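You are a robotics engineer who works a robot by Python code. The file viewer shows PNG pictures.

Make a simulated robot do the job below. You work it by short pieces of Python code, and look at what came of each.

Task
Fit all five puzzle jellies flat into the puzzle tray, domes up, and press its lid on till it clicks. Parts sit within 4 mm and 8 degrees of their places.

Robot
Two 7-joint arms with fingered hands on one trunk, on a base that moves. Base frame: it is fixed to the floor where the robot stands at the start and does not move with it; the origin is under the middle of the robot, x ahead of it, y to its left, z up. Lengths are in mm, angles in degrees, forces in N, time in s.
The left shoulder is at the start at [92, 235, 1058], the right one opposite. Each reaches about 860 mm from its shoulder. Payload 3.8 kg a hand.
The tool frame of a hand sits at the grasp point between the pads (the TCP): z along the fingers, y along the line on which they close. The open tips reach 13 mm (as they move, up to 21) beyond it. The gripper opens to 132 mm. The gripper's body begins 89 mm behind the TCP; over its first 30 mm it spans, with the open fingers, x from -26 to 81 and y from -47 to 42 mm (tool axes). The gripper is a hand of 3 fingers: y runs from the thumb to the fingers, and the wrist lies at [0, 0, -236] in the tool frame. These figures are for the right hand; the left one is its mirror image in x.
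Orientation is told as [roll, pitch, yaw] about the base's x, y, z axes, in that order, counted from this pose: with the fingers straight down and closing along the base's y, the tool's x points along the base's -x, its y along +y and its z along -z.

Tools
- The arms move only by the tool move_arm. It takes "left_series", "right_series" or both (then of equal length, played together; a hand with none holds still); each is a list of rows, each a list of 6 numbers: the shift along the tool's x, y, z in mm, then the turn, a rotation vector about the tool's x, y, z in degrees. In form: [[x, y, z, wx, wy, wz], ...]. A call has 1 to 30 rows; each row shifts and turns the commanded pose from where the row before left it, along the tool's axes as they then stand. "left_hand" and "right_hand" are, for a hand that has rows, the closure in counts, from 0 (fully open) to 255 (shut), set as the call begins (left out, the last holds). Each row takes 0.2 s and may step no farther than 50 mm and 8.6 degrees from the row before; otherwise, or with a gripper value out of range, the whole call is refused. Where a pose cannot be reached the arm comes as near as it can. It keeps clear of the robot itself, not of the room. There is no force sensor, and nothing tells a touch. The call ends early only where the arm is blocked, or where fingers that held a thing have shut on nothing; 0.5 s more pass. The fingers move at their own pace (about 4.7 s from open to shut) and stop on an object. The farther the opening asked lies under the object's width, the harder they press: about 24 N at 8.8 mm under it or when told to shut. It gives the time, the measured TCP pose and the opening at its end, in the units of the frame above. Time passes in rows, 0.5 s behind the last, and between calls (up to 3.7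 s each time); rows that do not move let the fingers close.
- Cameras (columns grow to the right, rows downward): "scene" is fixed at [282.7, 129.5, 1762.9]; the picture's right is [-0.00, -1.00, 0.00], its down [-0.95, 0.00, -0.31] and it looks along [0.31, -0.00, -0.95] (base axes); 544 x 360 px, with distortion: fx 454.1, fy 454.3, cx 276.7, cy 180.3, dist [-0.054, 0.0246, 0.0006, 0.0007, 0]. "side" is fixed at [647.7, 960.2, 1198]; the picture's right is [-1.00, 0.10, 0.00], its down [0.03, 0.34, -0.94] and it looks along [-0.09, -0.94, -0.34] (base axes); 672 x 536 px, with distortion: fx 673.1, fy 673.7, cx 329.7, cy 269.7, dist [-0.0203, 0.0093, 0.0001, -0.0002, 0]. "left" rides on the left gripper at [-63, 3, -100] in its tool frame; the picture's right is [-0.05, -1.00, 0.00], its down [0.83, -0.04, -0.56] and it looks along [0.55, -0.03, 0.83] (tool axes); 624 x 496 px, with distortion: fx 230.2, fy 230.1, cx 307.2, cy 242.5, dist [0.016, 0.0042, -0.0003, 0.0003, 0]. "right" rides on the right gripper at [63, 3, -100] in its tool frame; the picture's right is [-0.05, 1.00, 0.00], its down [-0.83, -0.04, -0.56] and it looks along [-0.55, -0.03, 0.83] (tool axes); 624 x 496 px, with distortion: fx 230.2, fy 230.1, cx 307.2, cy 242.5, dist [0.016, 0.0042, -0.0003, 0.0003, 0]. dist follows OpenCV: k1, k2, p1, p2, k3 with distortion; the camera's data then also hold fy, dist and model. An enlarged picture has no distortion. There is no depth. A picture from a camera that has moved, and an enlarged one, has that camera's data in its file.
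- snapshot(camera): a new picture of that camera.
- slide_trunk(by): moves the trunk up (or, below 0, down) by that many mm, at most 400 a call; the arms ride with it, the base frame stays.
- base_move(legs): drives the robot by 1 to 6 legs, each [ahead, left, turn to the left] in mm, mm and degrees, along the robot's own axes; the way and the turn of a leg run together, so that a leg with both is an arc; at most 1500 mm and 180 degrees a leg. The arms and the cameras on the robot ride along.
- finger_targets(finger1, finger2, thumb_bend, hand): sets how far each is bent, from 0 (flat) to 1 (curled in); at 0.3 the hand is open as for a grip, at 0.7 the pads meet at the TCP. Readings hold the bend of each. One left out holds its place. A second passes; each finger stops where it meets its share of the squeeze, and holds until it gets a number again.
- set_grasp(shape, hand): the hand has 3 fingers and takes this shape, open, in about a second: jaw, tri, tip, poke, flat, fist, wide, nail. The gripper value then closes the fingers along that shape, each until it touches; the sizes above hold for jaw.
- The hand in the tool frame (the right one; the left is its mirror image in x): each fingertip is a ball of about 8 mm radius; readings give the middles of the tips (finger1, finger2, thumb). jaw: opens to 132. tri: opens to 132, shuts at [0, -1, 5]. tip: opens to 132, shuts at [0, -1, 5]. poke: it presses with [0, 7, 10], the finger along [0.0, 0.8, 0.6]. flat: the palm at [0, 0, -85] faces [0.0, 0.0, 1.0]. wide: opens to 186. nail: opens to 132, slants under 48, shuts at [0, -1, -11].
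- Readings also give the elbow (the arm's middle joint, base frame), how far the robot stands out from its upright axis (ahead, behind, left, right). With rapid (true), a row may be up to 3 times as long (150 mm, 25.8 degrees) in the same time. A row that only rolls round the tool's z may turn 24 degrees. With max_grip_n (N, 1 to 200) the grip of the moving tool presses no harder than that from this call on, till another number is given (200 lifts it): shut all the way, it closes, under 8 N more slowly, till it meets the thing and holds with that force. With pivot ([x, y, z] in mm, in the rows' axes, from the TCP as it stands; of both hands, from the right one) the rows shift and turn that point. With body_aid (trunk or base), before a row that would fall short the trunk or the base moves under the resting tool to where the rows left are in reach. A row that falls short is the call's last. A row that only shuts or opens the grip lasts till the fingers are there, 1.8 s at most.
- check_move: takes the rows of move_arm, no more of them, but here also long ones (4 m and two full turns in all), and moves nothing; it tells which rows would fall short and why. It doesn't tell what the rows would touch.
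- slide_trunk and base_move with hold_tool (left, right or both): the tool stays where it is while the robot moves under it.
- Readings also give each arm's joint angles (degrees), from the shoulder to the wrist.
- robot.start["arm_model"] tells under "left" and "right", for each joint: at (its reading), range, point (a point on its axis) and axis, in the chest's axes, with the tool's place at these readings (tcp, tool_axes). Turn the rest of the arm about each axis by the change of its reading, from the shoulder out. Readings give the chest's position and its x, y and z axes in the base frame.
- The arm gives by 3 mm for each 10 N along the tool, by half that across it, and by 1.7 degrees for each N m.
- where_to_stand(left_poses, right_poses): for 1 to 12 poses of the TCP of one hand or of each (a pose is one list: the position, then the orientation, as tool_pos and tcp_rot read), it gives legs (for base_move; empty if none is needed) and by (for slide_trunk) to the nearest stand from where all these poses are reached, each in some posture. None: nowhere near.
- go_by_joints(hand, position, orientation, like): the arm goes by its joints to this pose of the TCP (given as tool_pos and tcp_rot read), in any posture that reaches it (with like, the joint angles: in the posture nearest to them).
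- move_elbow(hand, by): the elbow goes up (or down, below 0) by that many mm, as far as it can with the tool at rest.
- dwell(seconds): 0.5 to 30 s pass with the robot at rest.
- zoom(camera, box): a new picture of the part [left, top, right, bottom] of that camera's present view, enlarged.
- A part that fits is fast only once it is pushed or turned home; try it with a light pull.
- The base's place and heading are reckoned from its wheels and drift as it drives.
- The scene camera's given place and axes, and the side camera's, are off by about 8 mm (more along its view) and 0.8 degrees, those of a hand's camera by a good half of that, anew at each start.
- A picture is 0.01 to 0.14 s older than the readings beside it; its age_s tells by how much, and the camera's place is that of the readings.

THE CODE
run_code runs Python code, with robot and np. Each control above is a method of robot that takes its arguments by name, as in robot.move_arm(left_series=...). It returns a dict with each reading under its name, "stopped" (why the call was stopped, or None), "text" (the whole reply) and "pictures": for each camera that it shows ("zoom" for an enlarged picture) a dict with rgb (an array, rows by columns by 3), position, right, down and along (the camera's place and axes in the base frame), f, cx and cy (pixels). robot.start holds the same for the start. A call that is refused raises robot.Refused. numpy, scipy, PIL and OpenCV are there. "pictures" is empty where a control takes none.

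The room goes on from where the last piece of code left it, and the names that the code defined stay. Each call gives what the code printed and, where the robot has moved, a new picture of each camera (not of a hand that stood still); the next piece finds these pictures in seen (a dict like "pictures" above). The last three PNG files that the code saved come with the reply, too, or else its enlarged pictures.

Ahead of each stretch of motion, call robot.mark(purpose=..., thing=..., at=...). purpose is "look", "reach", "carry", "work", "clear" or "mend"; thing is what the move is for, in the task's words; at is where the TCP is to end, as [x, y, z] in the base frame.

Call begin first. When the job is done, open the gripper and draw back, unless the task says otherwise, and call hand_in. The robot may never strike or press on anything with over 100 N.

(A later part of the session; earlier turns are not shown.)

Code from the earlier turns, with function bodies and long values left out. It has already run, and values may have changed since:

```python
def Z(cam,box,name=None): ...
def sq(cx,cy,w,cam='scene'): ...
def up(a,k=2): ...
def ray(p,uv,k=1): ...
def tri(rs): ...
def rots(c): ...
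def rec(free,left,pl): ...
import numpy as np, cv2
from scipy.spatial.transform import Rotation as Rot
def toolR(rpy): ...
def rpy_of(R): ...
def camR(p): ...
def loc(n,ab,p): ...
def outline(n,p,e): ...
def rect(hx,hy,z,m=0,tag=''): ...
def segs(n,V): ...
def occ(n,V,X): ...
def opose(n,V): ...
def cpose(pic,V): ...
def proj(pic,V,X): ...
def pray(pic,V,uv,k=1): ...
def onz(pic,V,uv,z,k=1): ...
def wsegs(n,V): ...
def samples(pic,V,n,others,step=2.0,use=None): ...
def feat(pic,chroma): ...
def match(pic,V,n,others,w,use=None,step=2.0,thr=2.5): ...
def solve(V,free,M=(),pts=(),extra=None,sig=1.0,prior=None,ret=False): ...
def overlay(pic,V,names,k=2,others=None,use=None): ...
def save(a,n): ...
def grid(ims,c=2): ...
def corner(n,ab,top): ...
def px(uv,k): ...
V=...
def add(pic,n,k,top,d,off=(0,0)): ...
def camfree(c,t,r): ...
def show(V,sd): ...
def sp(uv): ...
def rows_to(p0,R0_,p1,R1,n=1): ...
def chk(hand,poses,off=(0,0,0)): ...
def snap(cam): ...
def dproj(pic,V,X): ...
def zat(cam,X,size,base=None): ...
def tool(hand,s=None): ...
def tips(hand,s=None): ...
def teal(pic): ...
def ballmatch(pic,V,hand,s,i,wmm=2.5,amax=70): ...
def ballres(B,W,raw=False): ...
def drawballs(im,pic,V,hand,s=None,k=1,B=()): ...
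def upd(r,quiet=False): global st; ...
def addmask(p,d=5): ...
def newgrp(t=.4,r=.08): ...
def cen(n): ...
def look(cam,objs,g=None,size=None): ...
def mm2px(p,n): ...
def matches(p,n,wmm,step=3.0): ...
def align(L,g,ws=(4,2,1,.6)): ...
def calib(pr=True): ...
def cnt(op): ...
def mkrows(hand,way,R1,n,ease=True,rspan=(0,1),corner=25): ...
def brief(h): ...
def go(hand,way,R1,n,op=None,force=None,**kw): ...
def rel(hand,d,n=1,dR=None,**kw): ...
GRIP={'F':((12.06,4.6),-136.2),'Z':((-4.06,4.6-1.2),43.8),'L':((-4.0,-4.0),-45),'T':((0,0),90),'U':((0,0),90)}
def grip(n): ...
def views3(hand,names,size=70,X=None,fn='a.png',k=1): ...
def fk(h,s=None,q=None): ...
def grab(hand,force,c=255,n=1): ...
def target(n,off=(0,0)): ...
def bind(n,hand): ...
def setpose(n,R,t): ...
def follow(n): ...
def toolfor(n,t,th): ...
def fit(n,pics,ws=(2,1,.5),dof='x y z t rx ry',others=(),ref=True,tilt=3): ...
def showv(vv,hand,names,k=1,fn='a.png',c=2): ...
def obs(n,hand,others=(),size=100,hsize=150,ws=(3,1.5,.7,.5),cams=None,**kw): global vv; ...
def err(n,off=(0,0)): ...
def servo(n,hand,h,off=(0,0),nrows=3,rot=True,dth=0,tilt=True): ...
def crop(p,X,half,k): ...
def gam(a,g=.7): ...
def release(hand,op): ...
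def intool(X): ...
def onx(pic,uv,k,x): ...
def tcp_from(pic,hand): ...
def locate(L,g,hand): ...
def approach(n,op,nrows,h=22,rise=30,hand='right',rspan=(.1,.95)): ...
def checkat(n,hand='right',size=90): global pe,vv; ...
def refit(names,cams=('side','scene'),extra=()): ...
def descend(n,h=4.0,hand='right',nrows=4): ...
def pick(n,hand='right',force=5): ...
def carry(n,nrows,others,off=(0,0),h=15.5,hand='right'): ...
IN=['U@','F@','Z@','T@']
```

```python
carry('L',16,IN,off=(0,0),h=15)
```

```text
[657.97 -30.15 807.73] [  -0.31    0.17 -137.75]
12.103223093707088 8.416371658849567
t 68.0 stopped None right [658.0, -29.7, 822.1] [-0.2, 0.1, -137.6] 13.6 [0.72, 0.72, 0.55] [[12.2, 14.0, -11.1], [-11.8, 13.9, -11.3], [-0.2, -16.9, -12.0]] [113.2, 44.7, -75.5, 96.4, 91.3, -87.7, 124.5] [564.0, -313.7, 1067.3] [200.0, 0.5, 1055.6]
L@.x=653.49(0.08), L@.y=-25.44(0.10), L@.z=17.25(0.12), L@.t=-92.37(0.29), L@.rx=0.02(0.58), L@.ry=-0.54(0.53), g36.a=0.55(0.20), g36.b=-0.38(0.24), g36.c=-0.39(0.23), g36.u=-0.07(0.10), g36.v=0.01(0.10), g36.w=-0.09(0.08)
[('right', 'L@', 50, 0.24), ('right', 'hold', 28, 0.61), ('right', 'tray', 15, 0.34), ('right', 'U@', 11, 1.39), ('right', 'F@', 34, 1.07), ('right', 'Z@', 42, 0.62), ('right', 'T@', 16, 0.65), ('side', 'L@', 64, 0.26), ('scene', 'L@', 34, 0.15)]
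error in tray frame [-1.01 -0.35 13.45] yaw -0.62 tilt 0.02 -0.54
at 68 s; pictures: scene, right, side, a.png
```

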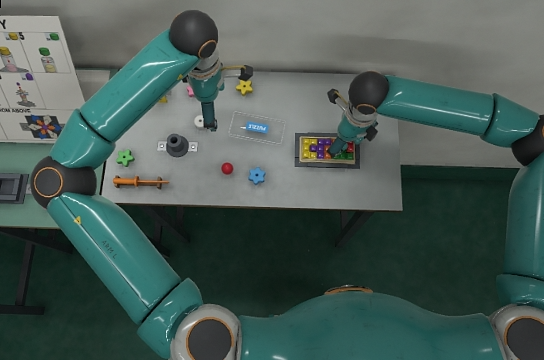

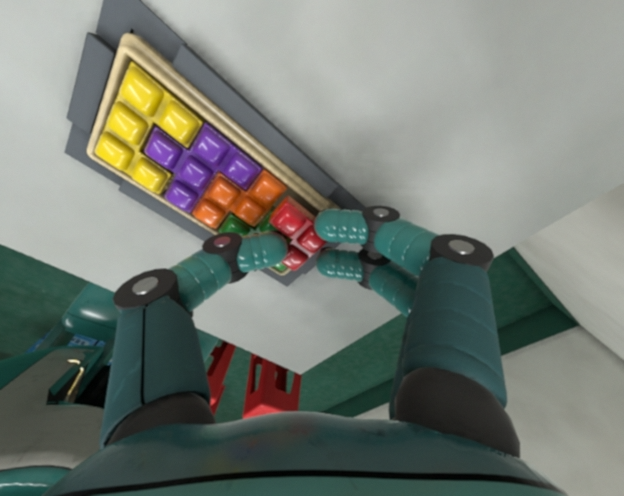

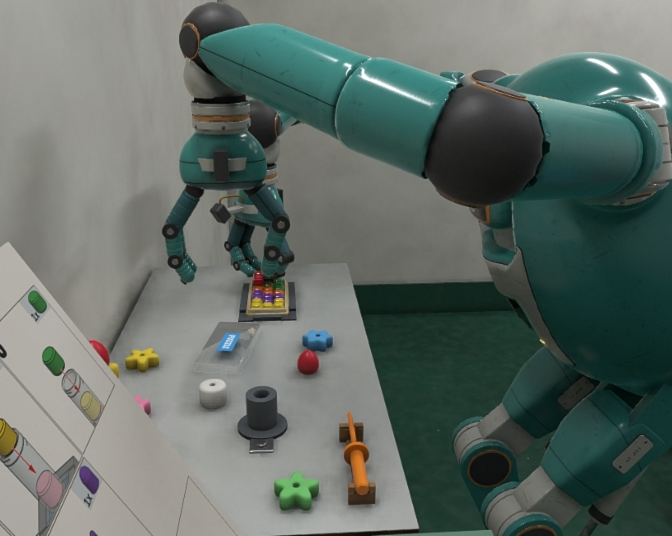

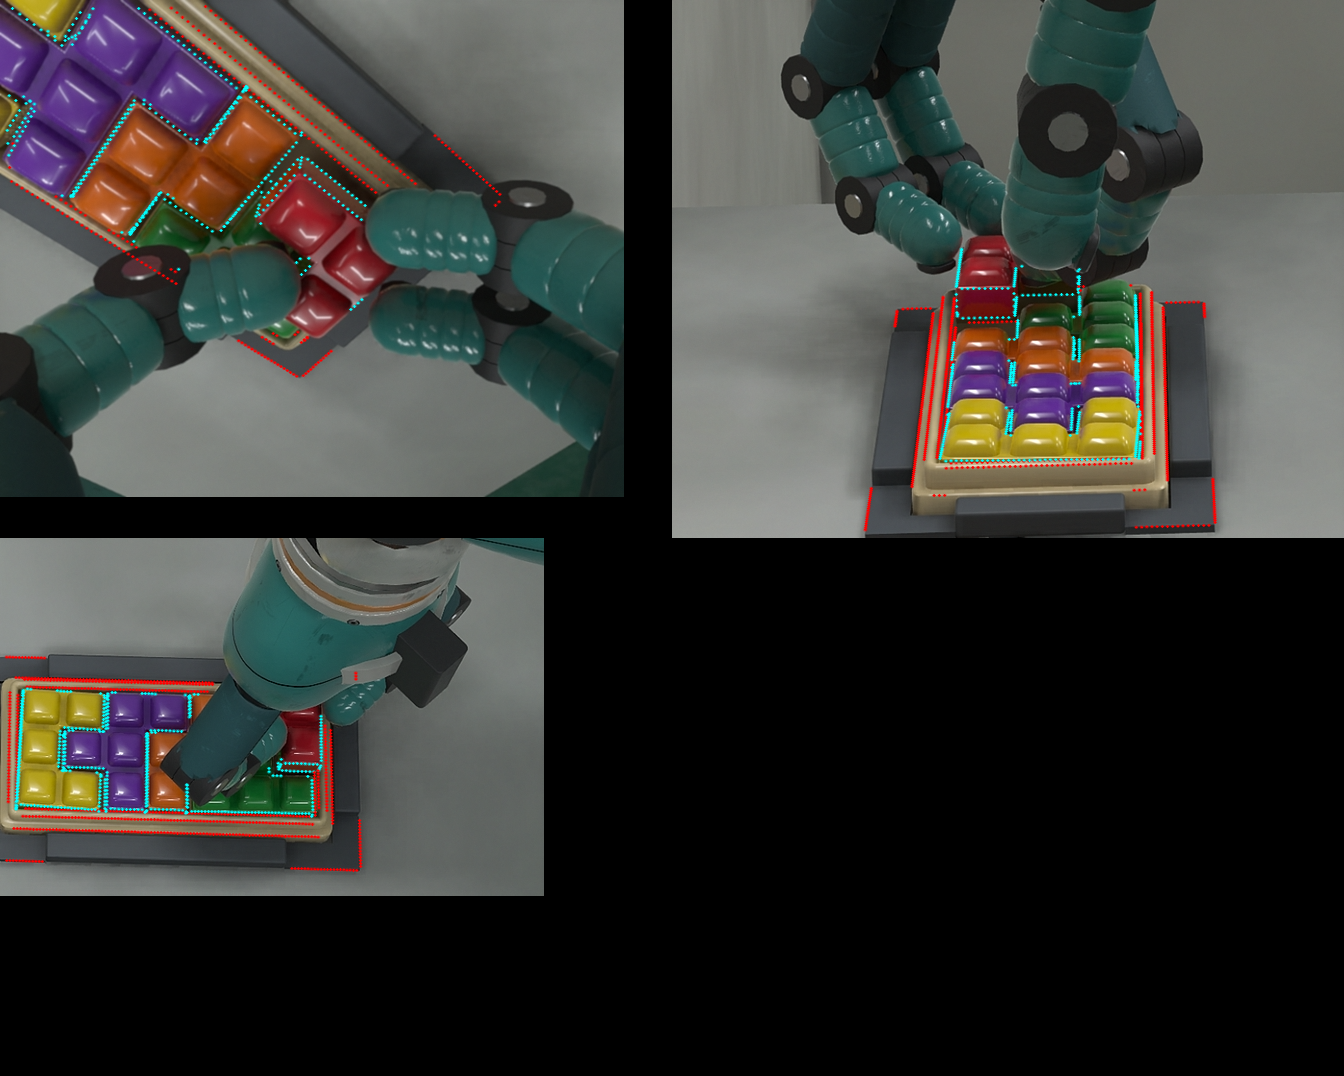

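```python
servo('L@','right',10.2,off=(.1,.1),rot=True,tilt=False,nrows=2)
obs('L@','right',others=IN,size=70,hsize=160,ws=(3,2,1.5,.7,.5));err('L@')
```

```text
shift [ 1.17  0.47 -3.25]
t 68.6 stopped None right [659.9, -28.0, 818.6] [-0.3, 0.3, -137.2] 13.6 [0.72, 0.72, 0.55] [[12.2, 14.0, -11.1], [-11.8, 13.9, -11.3], [-0.2, -16.9, -12.0]] [112.9, 44.4, -75.6, 96.0, 91.0, -87.5, 123.8] [564.2, -314.6, 1064.9] [200.0, 0.6, 1055.6]
L@.x=654.46(0.11), L@.y=-24.71(0.11), L@.z=14.44(0.18), L@.t=-91.85(0.34), L@.rx=0.54(0.70), L@.ry=-0.58(0.70), g37.a=-0.05(0.21), g37.b=-0.67(0.24), g37.c=-0.17(0.23), g37.u=-0.04(0.10), g37.v=-0.03(0.10), g37.w=-0.11(0.08)
[('right', 'L@', 50, 0.47), ('right', 'hold', 28, 0.24), ('right', 'tray', 18, 0.46), ('right', 'U@', 24, 1.45), ('right', 'F@', 38, 1.04), ('right', 'Z@', 41, 0.45), ('right', 'T@', 15, 0.46), ('side', 'L@', 54, 0.49), ('scene', 'L@', 32, 0.23)]
error in tray frame [-0.06  0.41 10.64] yaw -0.1 tilt 0.54 -0.58
at 69 s; pictures: scene, side, a.png
```

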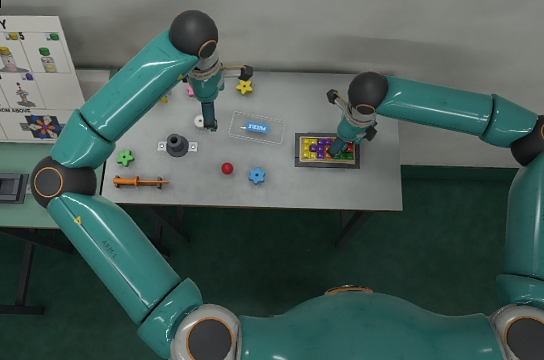

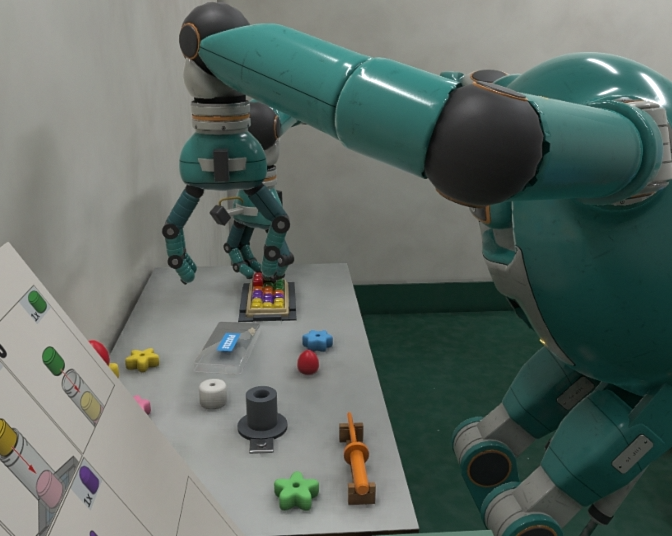

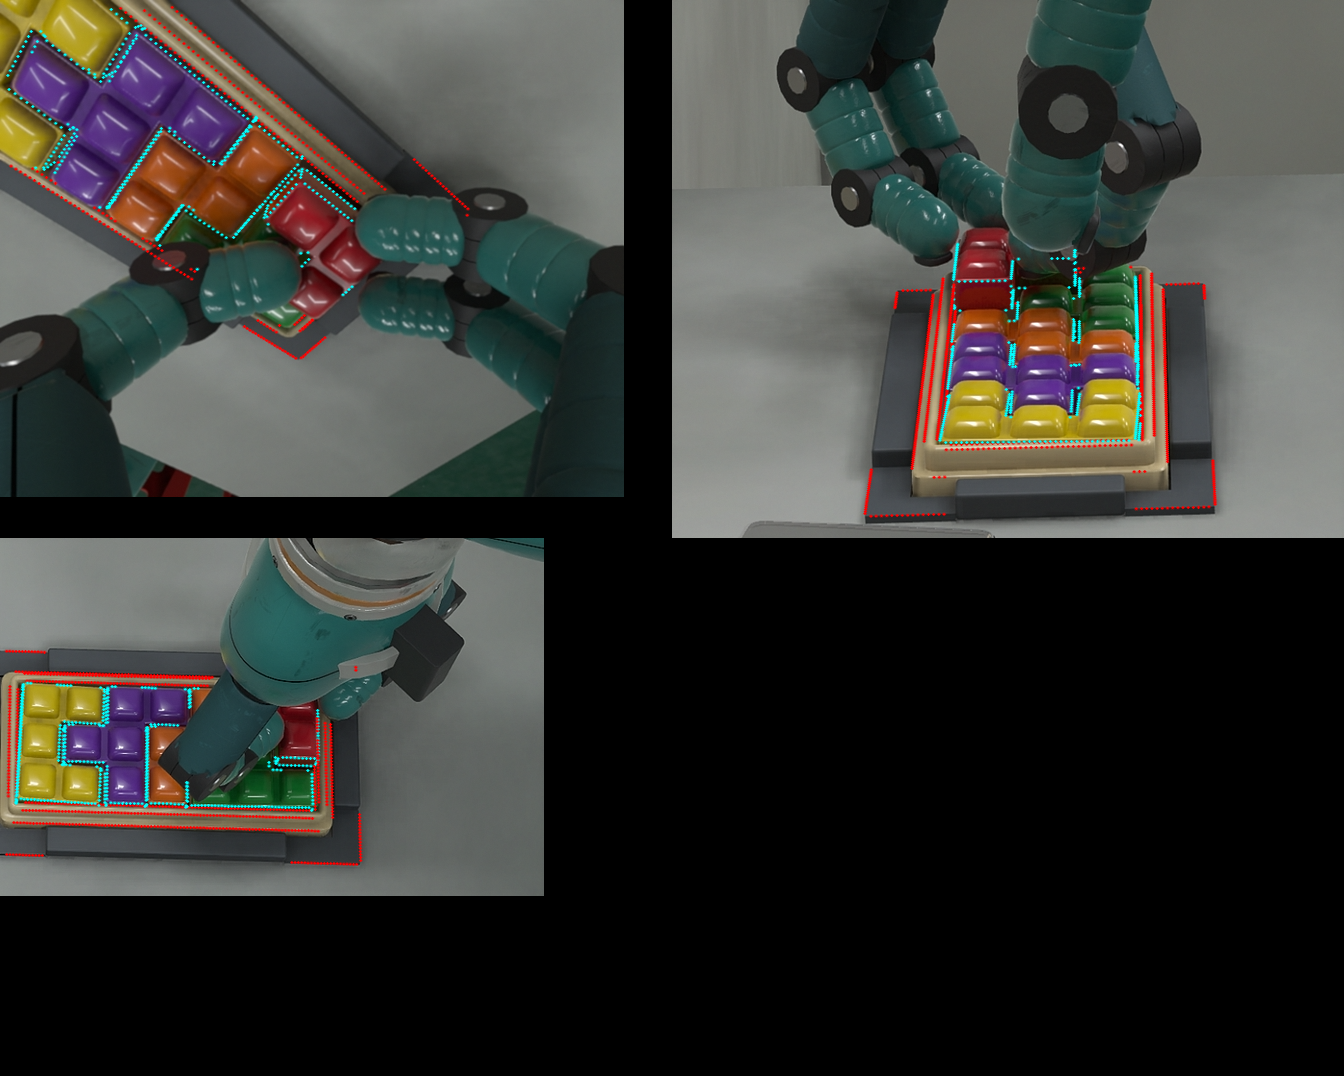

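```python
servo('L@','right',7.1,off=(.1,.1),rot=False,nrows=2)
obs('L@','right',others=IN,size=70,hsize=160,ws=(2,1.5,.7,.5));err('L@')
```

```text
shift [ 0.15 -0.32 -3.54]
t 69.3 stopped None right [659.2, -30.6, 814.1] [-0.3, 0.3, -137.2] 13.6 [0.72, 0.72, 0.55] [[12.2, 14.0, -11.1], [-11.8, 13.9, -11.3], [-0.2, -16.9, -12.0]] [112.5, 44.5, -75.8, 95.9, 90.6, -87.2, 123.6] [561.4, -314.0, 1065.5] [200.0, 0.5, 1055.6]
L@.x=655.38(0.11), L@.y=-25.93(0.11), L@.z=10.87(0.19), L@.t=-92.00(0.31), L@.rx=0.08(0.69), L@.ry=0.14(0.74), g38.a=0.10(0.21), g38.b=-1.40(0.24), g38.c=-0.38(0.24), g38.u=-0.01(0.10), g38.v=-0.05(0.10), g38.w=0.00(0.08)
[('right', 'L@', 40, 0.35), ('right', 'hold', 26, 0.42), ('right', 'tray', 21, 0.18), ('right', 'U@', 16, 1.38), ('right', 'F@', 36, 0.76), ('right', 'Z@', 40, 0.63), ('right', 'T@', 16, 0.54), ('side', 'L@', 52, 0.26), ('scene', 'L@', 34, 0.17)]
error in tray frame [ 0.9  -0.78  7.07] yaw -0.25 tilt 0.08 0.14
at 69 s; pictures: scene, right, side, a.png
```

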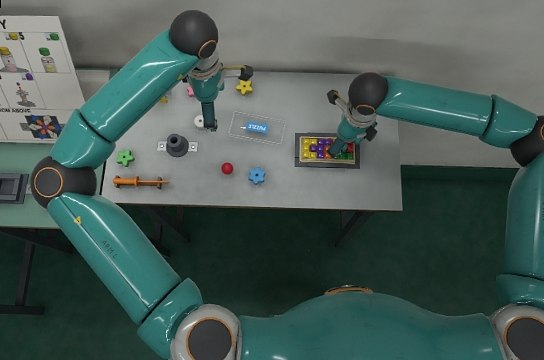

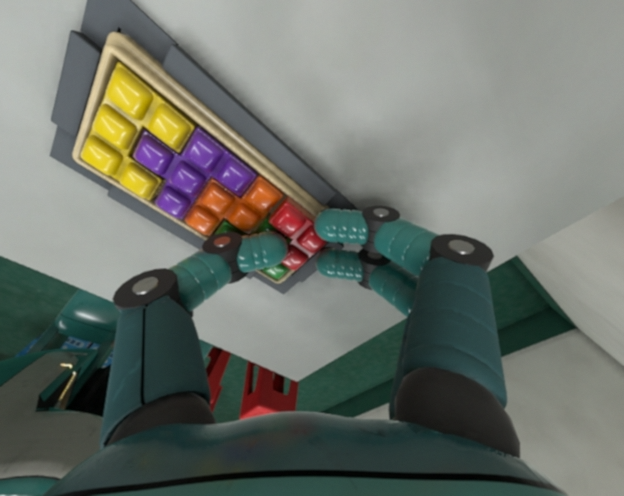

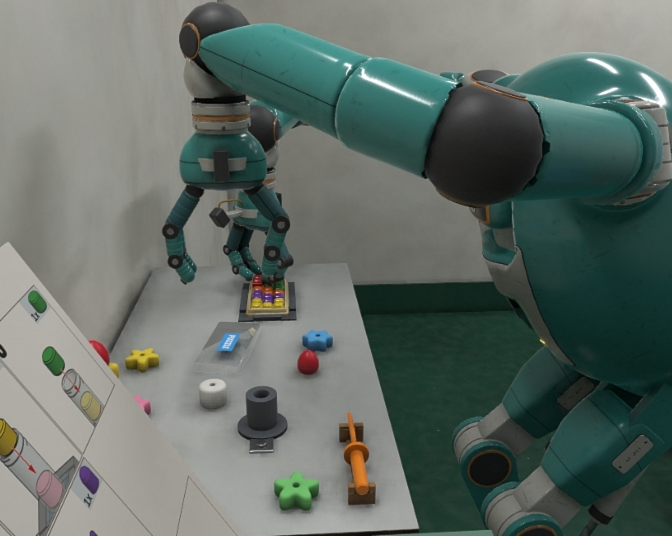

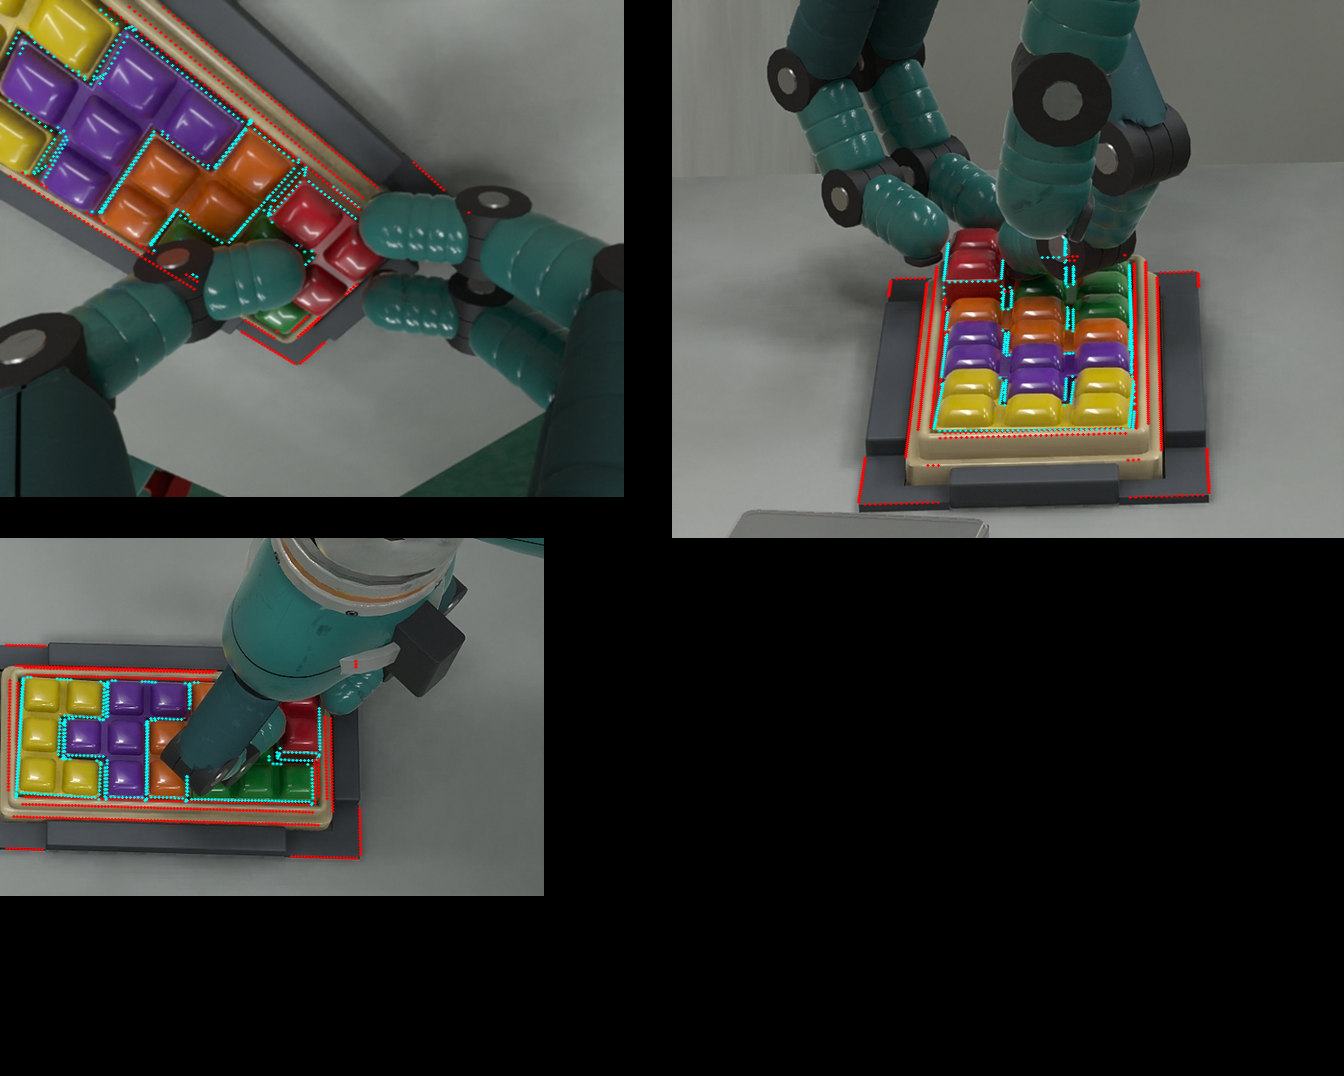

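```python
robot.mark(purpose='clear',thing='red puzzle jelly',at=[640,-150,900])
release('right',21)
V['L@.z']=V['fz'];V['L@.rx']=V['L@.ry']=0
obs('L@','right',others=IN,size=70,hsize=160,ws=(2,1.5,.7,.5));err('L@')
```

```text
t 70.3 stopped None right [659.2, -30.4, 814.2] [-0.3, 0.3, -137.2] 19.7 [0.7, 0.69, 0.52] [[11.2, 18.4, -11.5], [-11.6, 18.7, -11.1], [0.2, -20.2, -11.4]] [112.6, 44.4, -75.8, 95.9, 90.6, -87.2, 123.6] [561.4, -314.0, 1065.5] [200.0, 0.5, 1055.6]
L@.x=655.27(0.17), L@.y=-26.02(0.19), L@.z=2.64(0.32), L@.t=-91.89(0.43), L@.rx=-2.19(1.14), L@.ry=1.05(1.08), g39.a=0.20(0.21), g39.b=-1.19(0.24), g39.c=-0.49(0.23), g39.u=-0.04(0.10), g39.v=-0.01(0.10), g39.w=0.01(0.08)
[('right', 'L@', 41, 0.4), ('right', 'hold', 25, 0.37), ('right', 'tray', 26, 0.16), ('right', 'U@', 12, 1.17), ('right', 'F@', 37, 0.49), ('right', 'Z@', 34, 0.85), ('right', 'T@', 23, 1.04), ('side', 'L@', 29, 0.29), ('scene', 'L@', 27, 0.38)]
error in tray frame [ 0.79 -0.88 -1.16] yaw -0.14 tilt -2.19 1.05
at 70 s; pictures: scene, right, side, a.png
```

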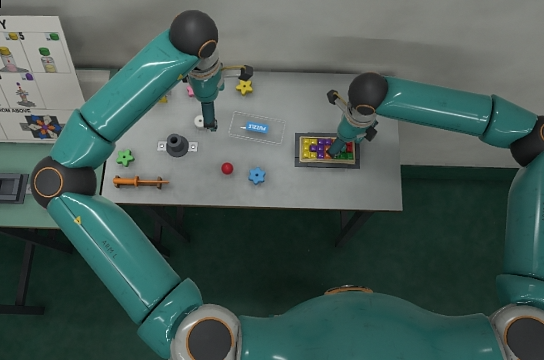

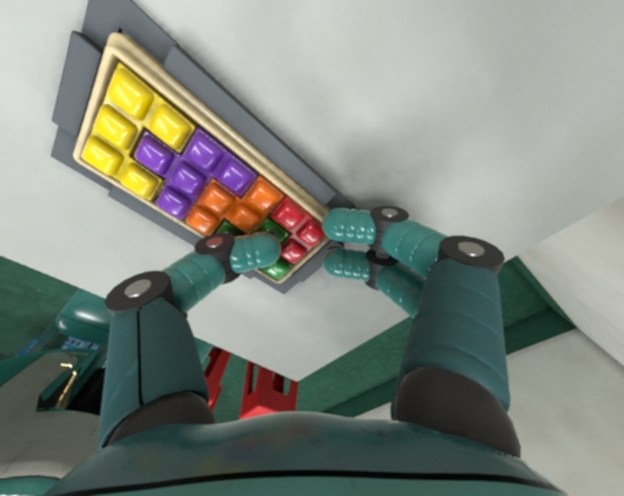

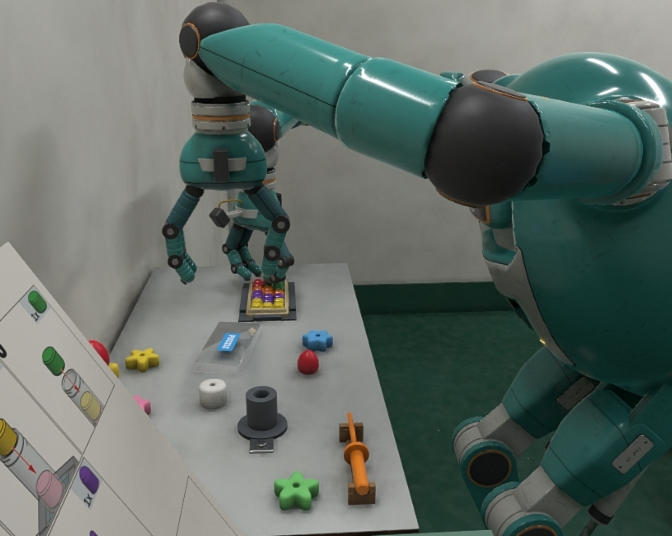

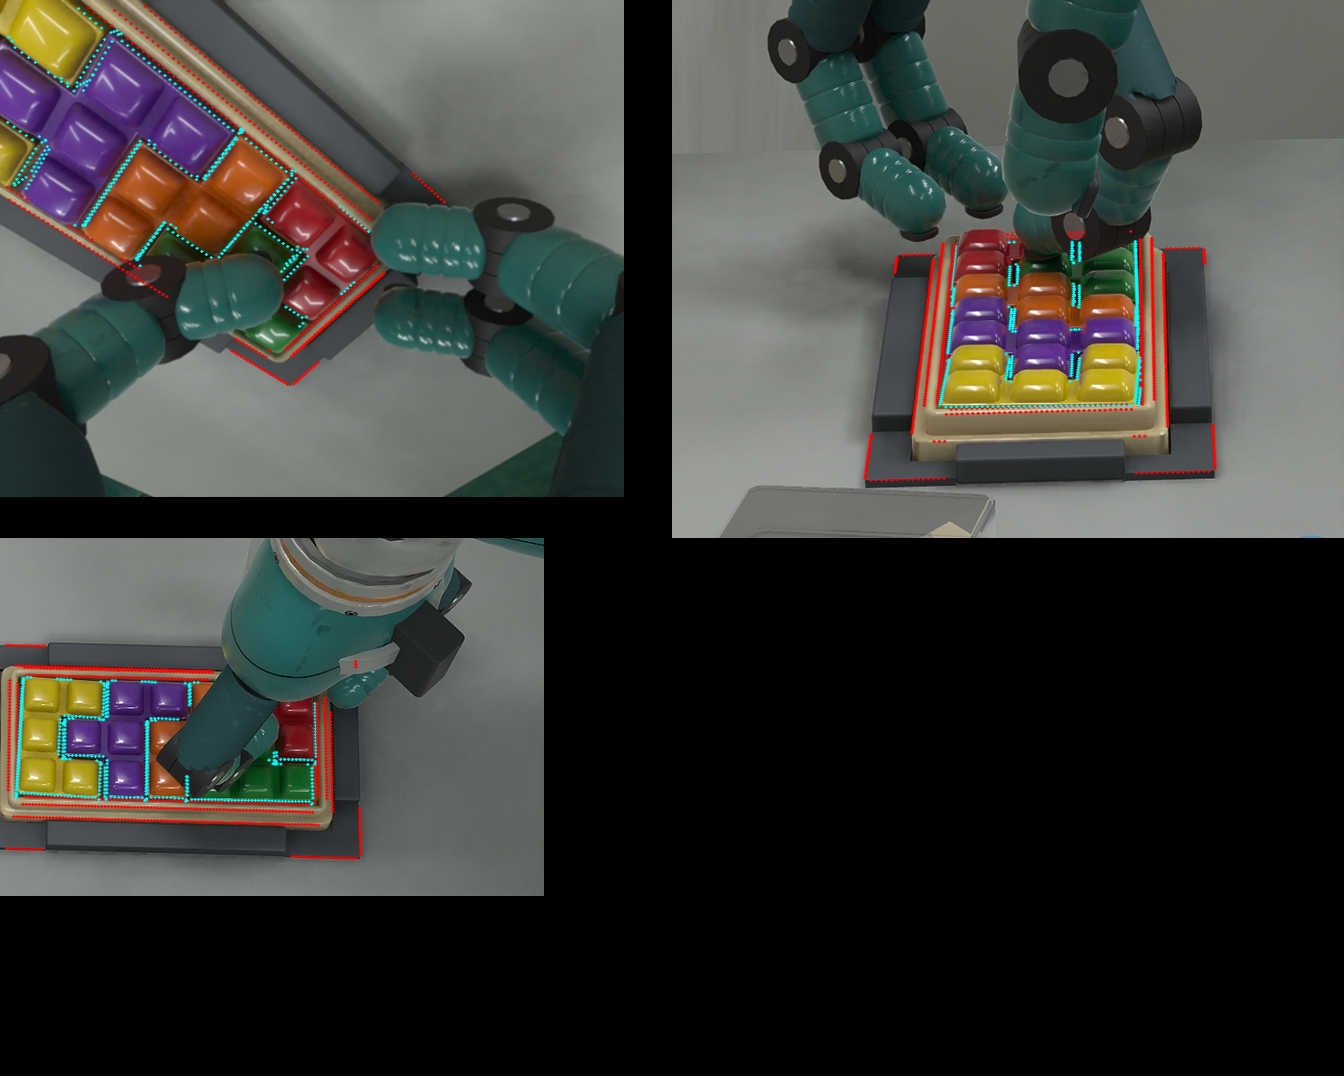

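```python
p0=tool('right')[1]
go('right',[p0+(0,0,60),(620,-190,920)],-125,9,op=132,corner=35,rspan=(.2,1))
IN=['U@','F@','Z@','T@','L@'];refit(IN)
GRIP['lid']=((0,0),-90)
xy,ps=grip('lid');Rl=toolR([0,0,ps])@Rot.from_euler('x',-1.2,degrees=True).as_matrix()
print('thumb lower by',-(Rl@[0,-76,0])[2])
robot.mark(purpose='reach',thing='lid',at=[float(xy[0]),float(xy[1]),816])
go('left',[(*xy,885),(*xy,838)],Rl,8,corner=30)
vv=views3('left',['lid'],150,X=cen('lid')+(0,0,12));g=newgrp(.6,.1);vv[0]['grp']=g;pe=locate([('lid',vv[0])],g,'left');print(grip('lid'))
p=zat('side',tips('left').mean(0),100);save(drawballs(up(p['rgb'],2),p,V,'left',None,2),'c.png')
```

```text
t 72.5 stopped None right [621.6, -186.9, 919.3] [-0.3, -0.1, -125.0] 132.0 [0.3, 0.3, 0.3] [[12.5, 73.3, 5.3], [-12.1, 74.4, 6.1], [-0.3, -74.8, 3.8]] [113.3, 73.9, -65.6, 113.8, 103.3, -96.1, 102.5] [480.7, -450.8, 1120.2] [199.9, -0.3, 1055.4]
tray [647.76, 15.12, -1.7]
U@ error in tray frame [-0.1  -0.06  0.  ] yaw -2.3 tilt 0 0
F@ error in tray frame [-0.19 -0.84  0.  ] yaw -0.31 tilt 0 0
Z@ error in tray frame [0.12 0.04 0.  ] yaw -0.43 tilt 0 0
T@ error in tray frame [-0.06  1.22  0.  ] yaw 0.51 tilt 0 0
L@ error in tray frame [ 0.55 -0.19  0.  ] yaw 0.02 tilt 0 0
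thumb lower by 1.5916239111351287
t 74.4 stopped None left [699.5, 172.5, 838.4] [1.1, 0.1, -101.7] 72.1 [0.48, 0.48, 0.48] [[-11.3, 44.1, 4.6], [12.3, 43.5, 6.2], [-0.5, -45.2, 4.1]] [103.0, 61.5, -63.9, 97.8, -91.4, 93.2, -132.5] [514.4, 416.3, 1056.1] [199.9, -0.3, 1055.4]
tcp by camera [696.69 172.31 838.4 ] reading [699.5 172.5 838.4] fk [698.51 172.55 838.16]
(array([699.98, 173.74]), -101.58859992270614)
at 74 s; pictures: scene, right, left, side, a.png, c.png
```

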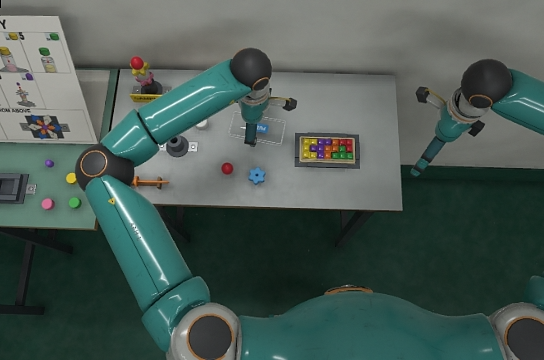

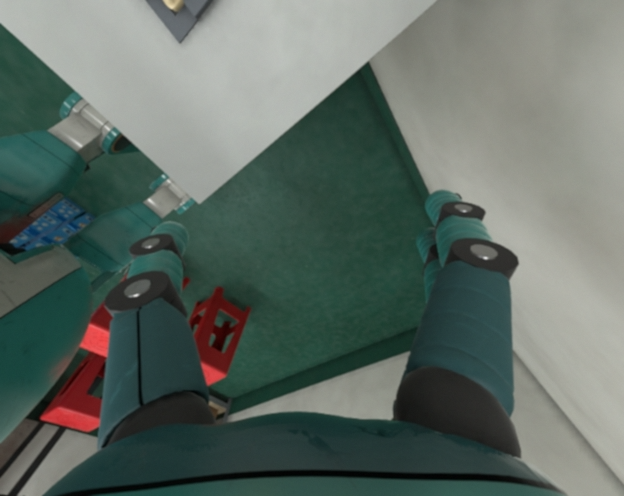

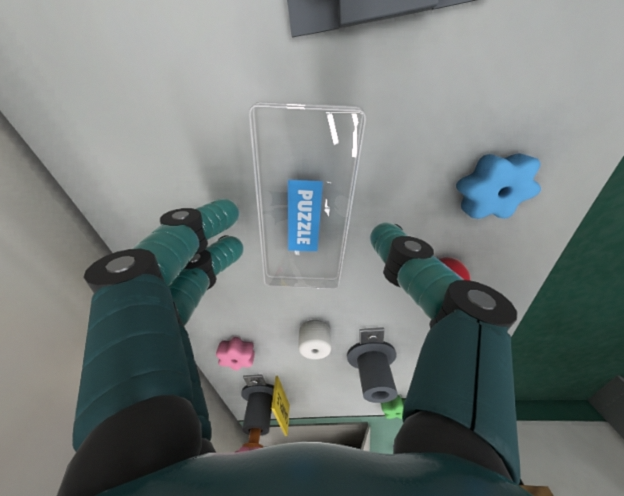

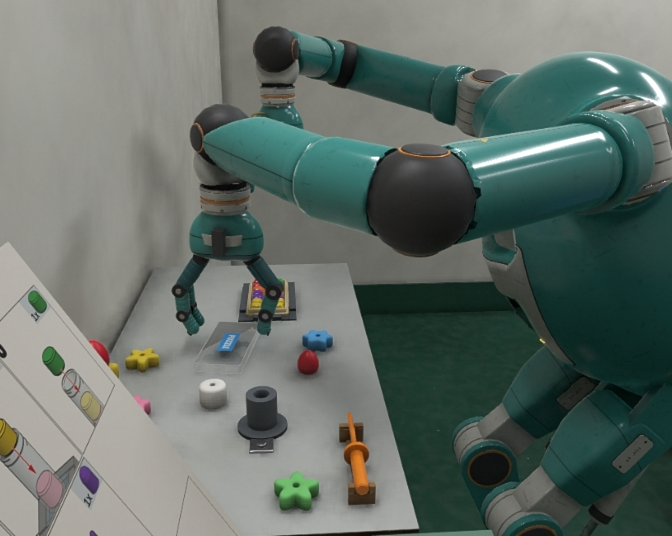

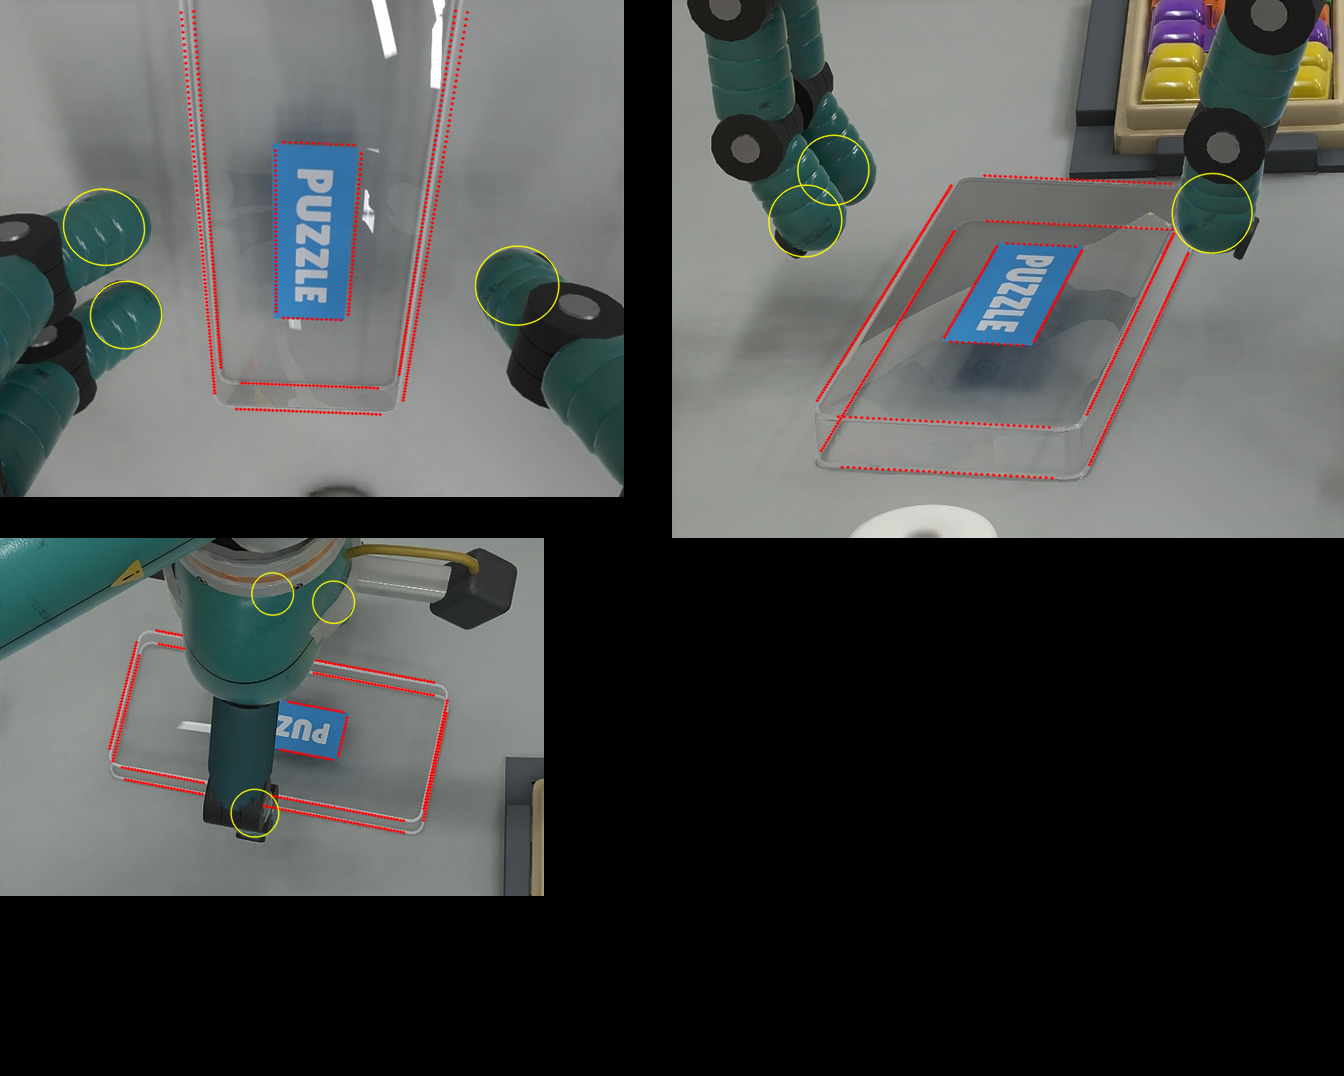

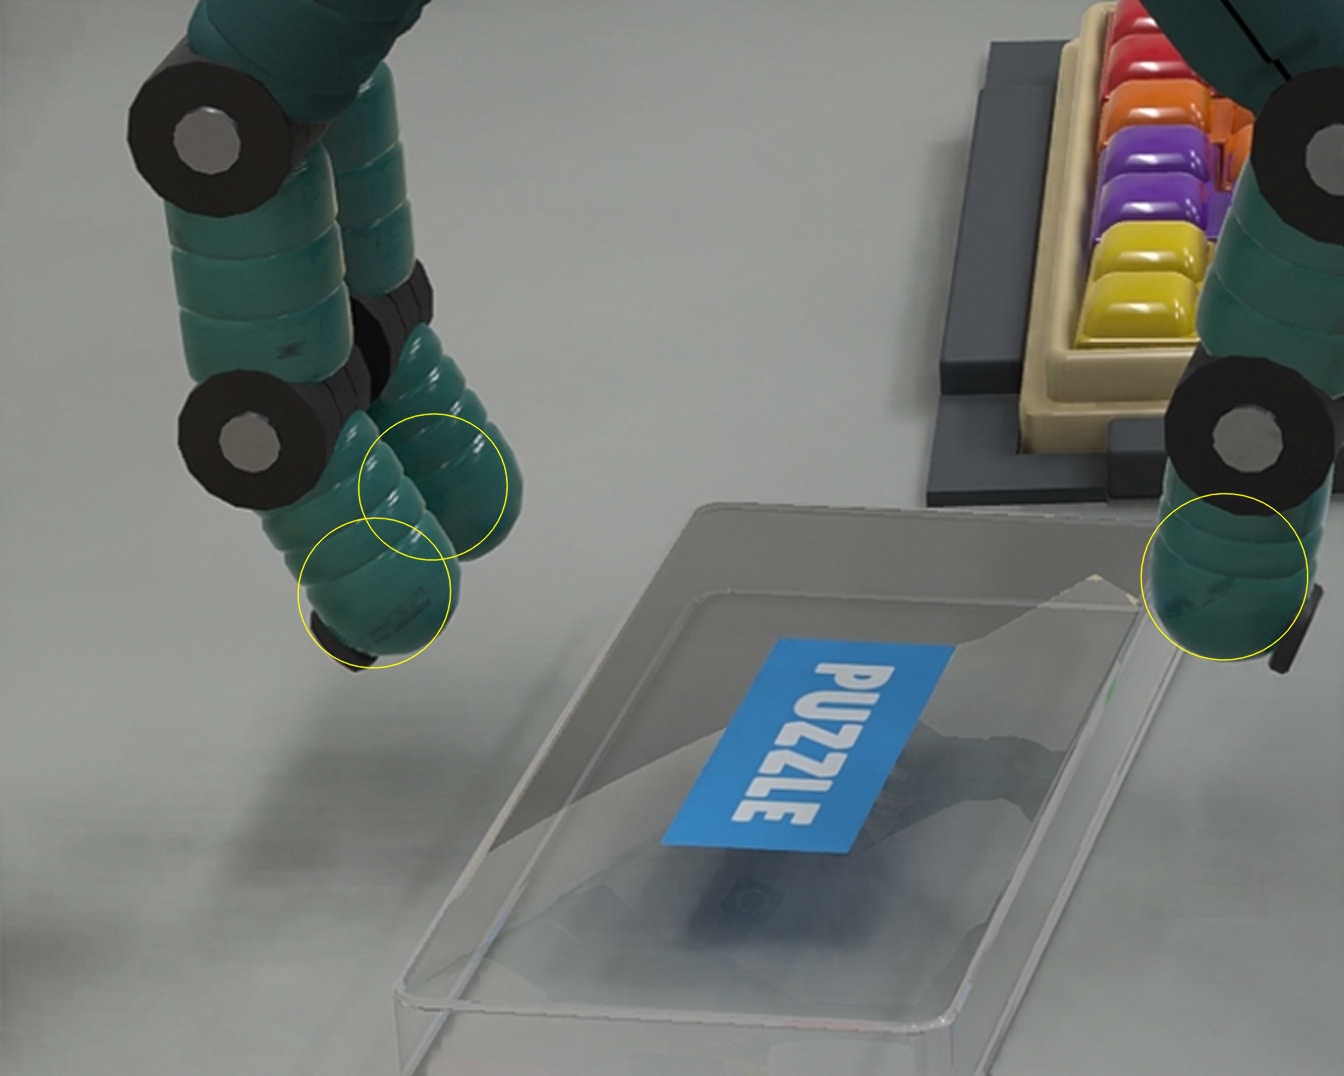

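```python
xy,ps=grip('lid');Rl=toolR([0,0,ps])@Rot.from_euler('x',-.5,degrees=True).as_matrix()
p0=tool('left')[1];d=np.array([*xy,V['z0']+15.3])-np.array([698.2,172.4,838.35])
go('left',[p0+d*(1,1,.4),p0+d],Rl,4,corner=4,op=67)
vv=views3('left',['lid'],110,X=cen('lid')+(0,0,5));g=newgrp(.6,.1);vv[0]['grp']=g;pe=locate([('lid',vv[0])],g,'left')
```

```text
t 75.5 stopped None left [700.2, 173.0, 815.9] [0.6, 0.0, -101.8] 66.9 [0.5, 0.5, 0.5] [[-12.3, 41.6, 4.2], [12.3, 41.2, 6.2], [0.9, -43.6, 4.1]] [101.8, 60.8, -66.0, 96.6, -92.3, 90.7, -133.4] [520.7, 413.9, 1046.2] [199.8, -0.3, 1055.6]
tcp by camera [698.79 173.13 816.07] reading [700.2 173.  815.9] fk [700.56 173.12 815.39]
at 76 s; pictures: scene, left, side, a.png
```

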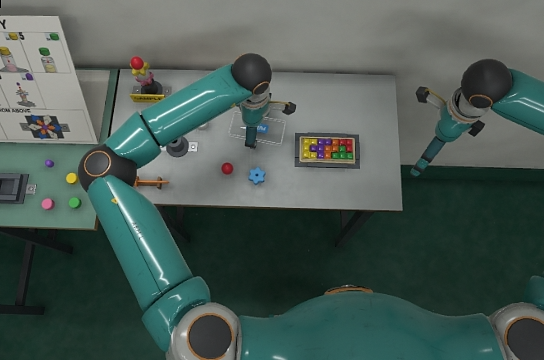

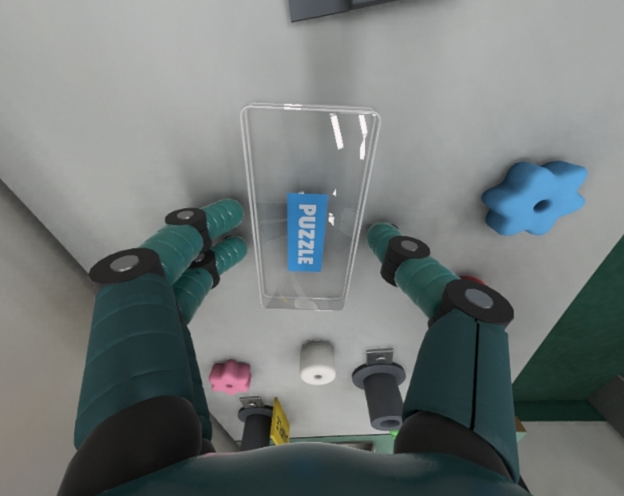

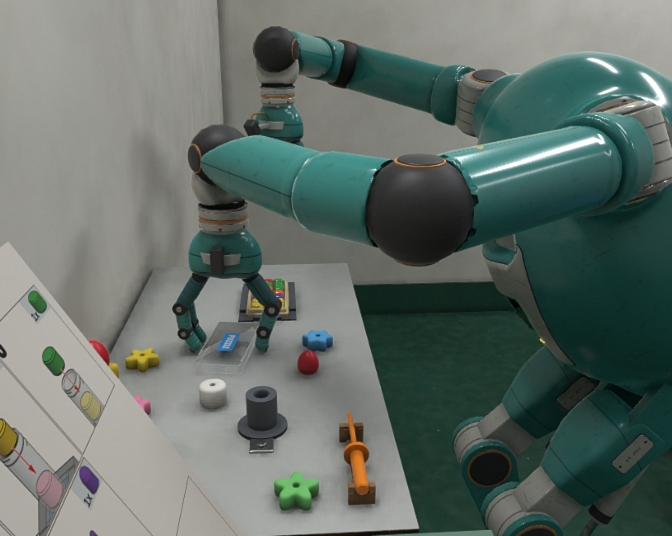

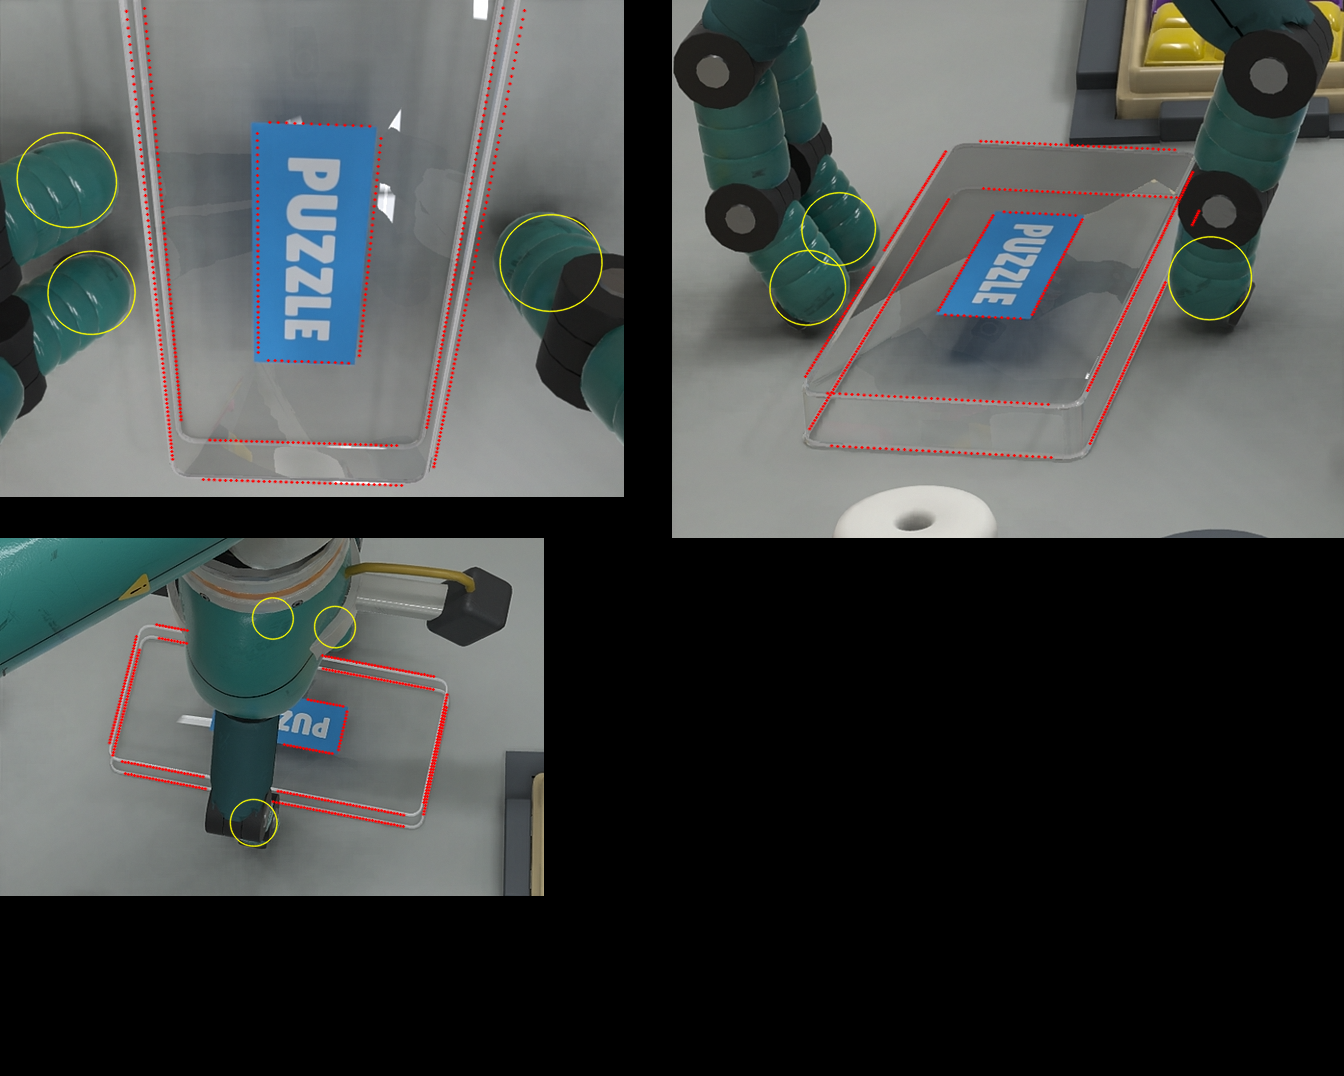

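```python
def lidtarget(off=(0,0)):
    R,p=opose('tray',V);return p+R@np.array([off[0],off[1],V['lz']]),V['tray.t']
grab('left',4)
setpose('lid@',*opose('lid',V));bind('lid@','left');t,th=lidtarget();Rg,pg=toolfor('lid@',t,th)
robot.mark(purpose='carry',thing='lid',at=[float(x) for x in pg])
rel('left',(0,0,18),3)
follow('lid@');obs('lid@','left',size=100,hsize=130,ref=False)
```

```text
t 76.7 stopped None left [700.3, 173.1, 816.2] [0.7, 0.0, -101.7] 55.0 [0.54, 0.54, 0.53] [[-11.8, 35.1, 5.0], [11.2, 35.1, 4.8], [-0.2, -37.2, 4.2]] [101.8, 60.9, -66.0, 96.7, -92.3, 90.7, -133.4] [520.7, 413.9, 1046.2] [199.8, -0.3, 1055.6]
t 77.7 stopped None left [701.0, 173.8, 833.6] [0.7, 0.0, -101.7] 54.9 [0.53, 0.54, 0.53] [[-11.8, 35.1, 5.0], [11.2, 35.1, 4.8], [-0.2, -37.2, 4.2]] [103.2, 61.4, -65.1, 96.9, -90.9, 92.4, -133.2] [517.3, 412.8, 1055.7] [199.8, -0.3, 1055.6]
lid@.x=699.10(0.10), lid@.y=174.01(0.17), lid@.z=17.78(0.10), lid@.t=-11.69(0.14), lid@.rx=0.68(0.17), lid@.ry=-0.05(0.36), g42.a=-0.74(0.25), g42.b=-1.07(0.28), g42.c=-0.78(0.33), g42.u=-0.07(0.11), g42.v=0.04(0.12), g42.w=0.02(0.11)
[('left', 'lid@', 80, 0.09), ('side', 'lid@', 80, 0.05), ('scene', 'lid@', 33, 0.22)]
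at 78 s; pictures: scene, left, side, a.png
```

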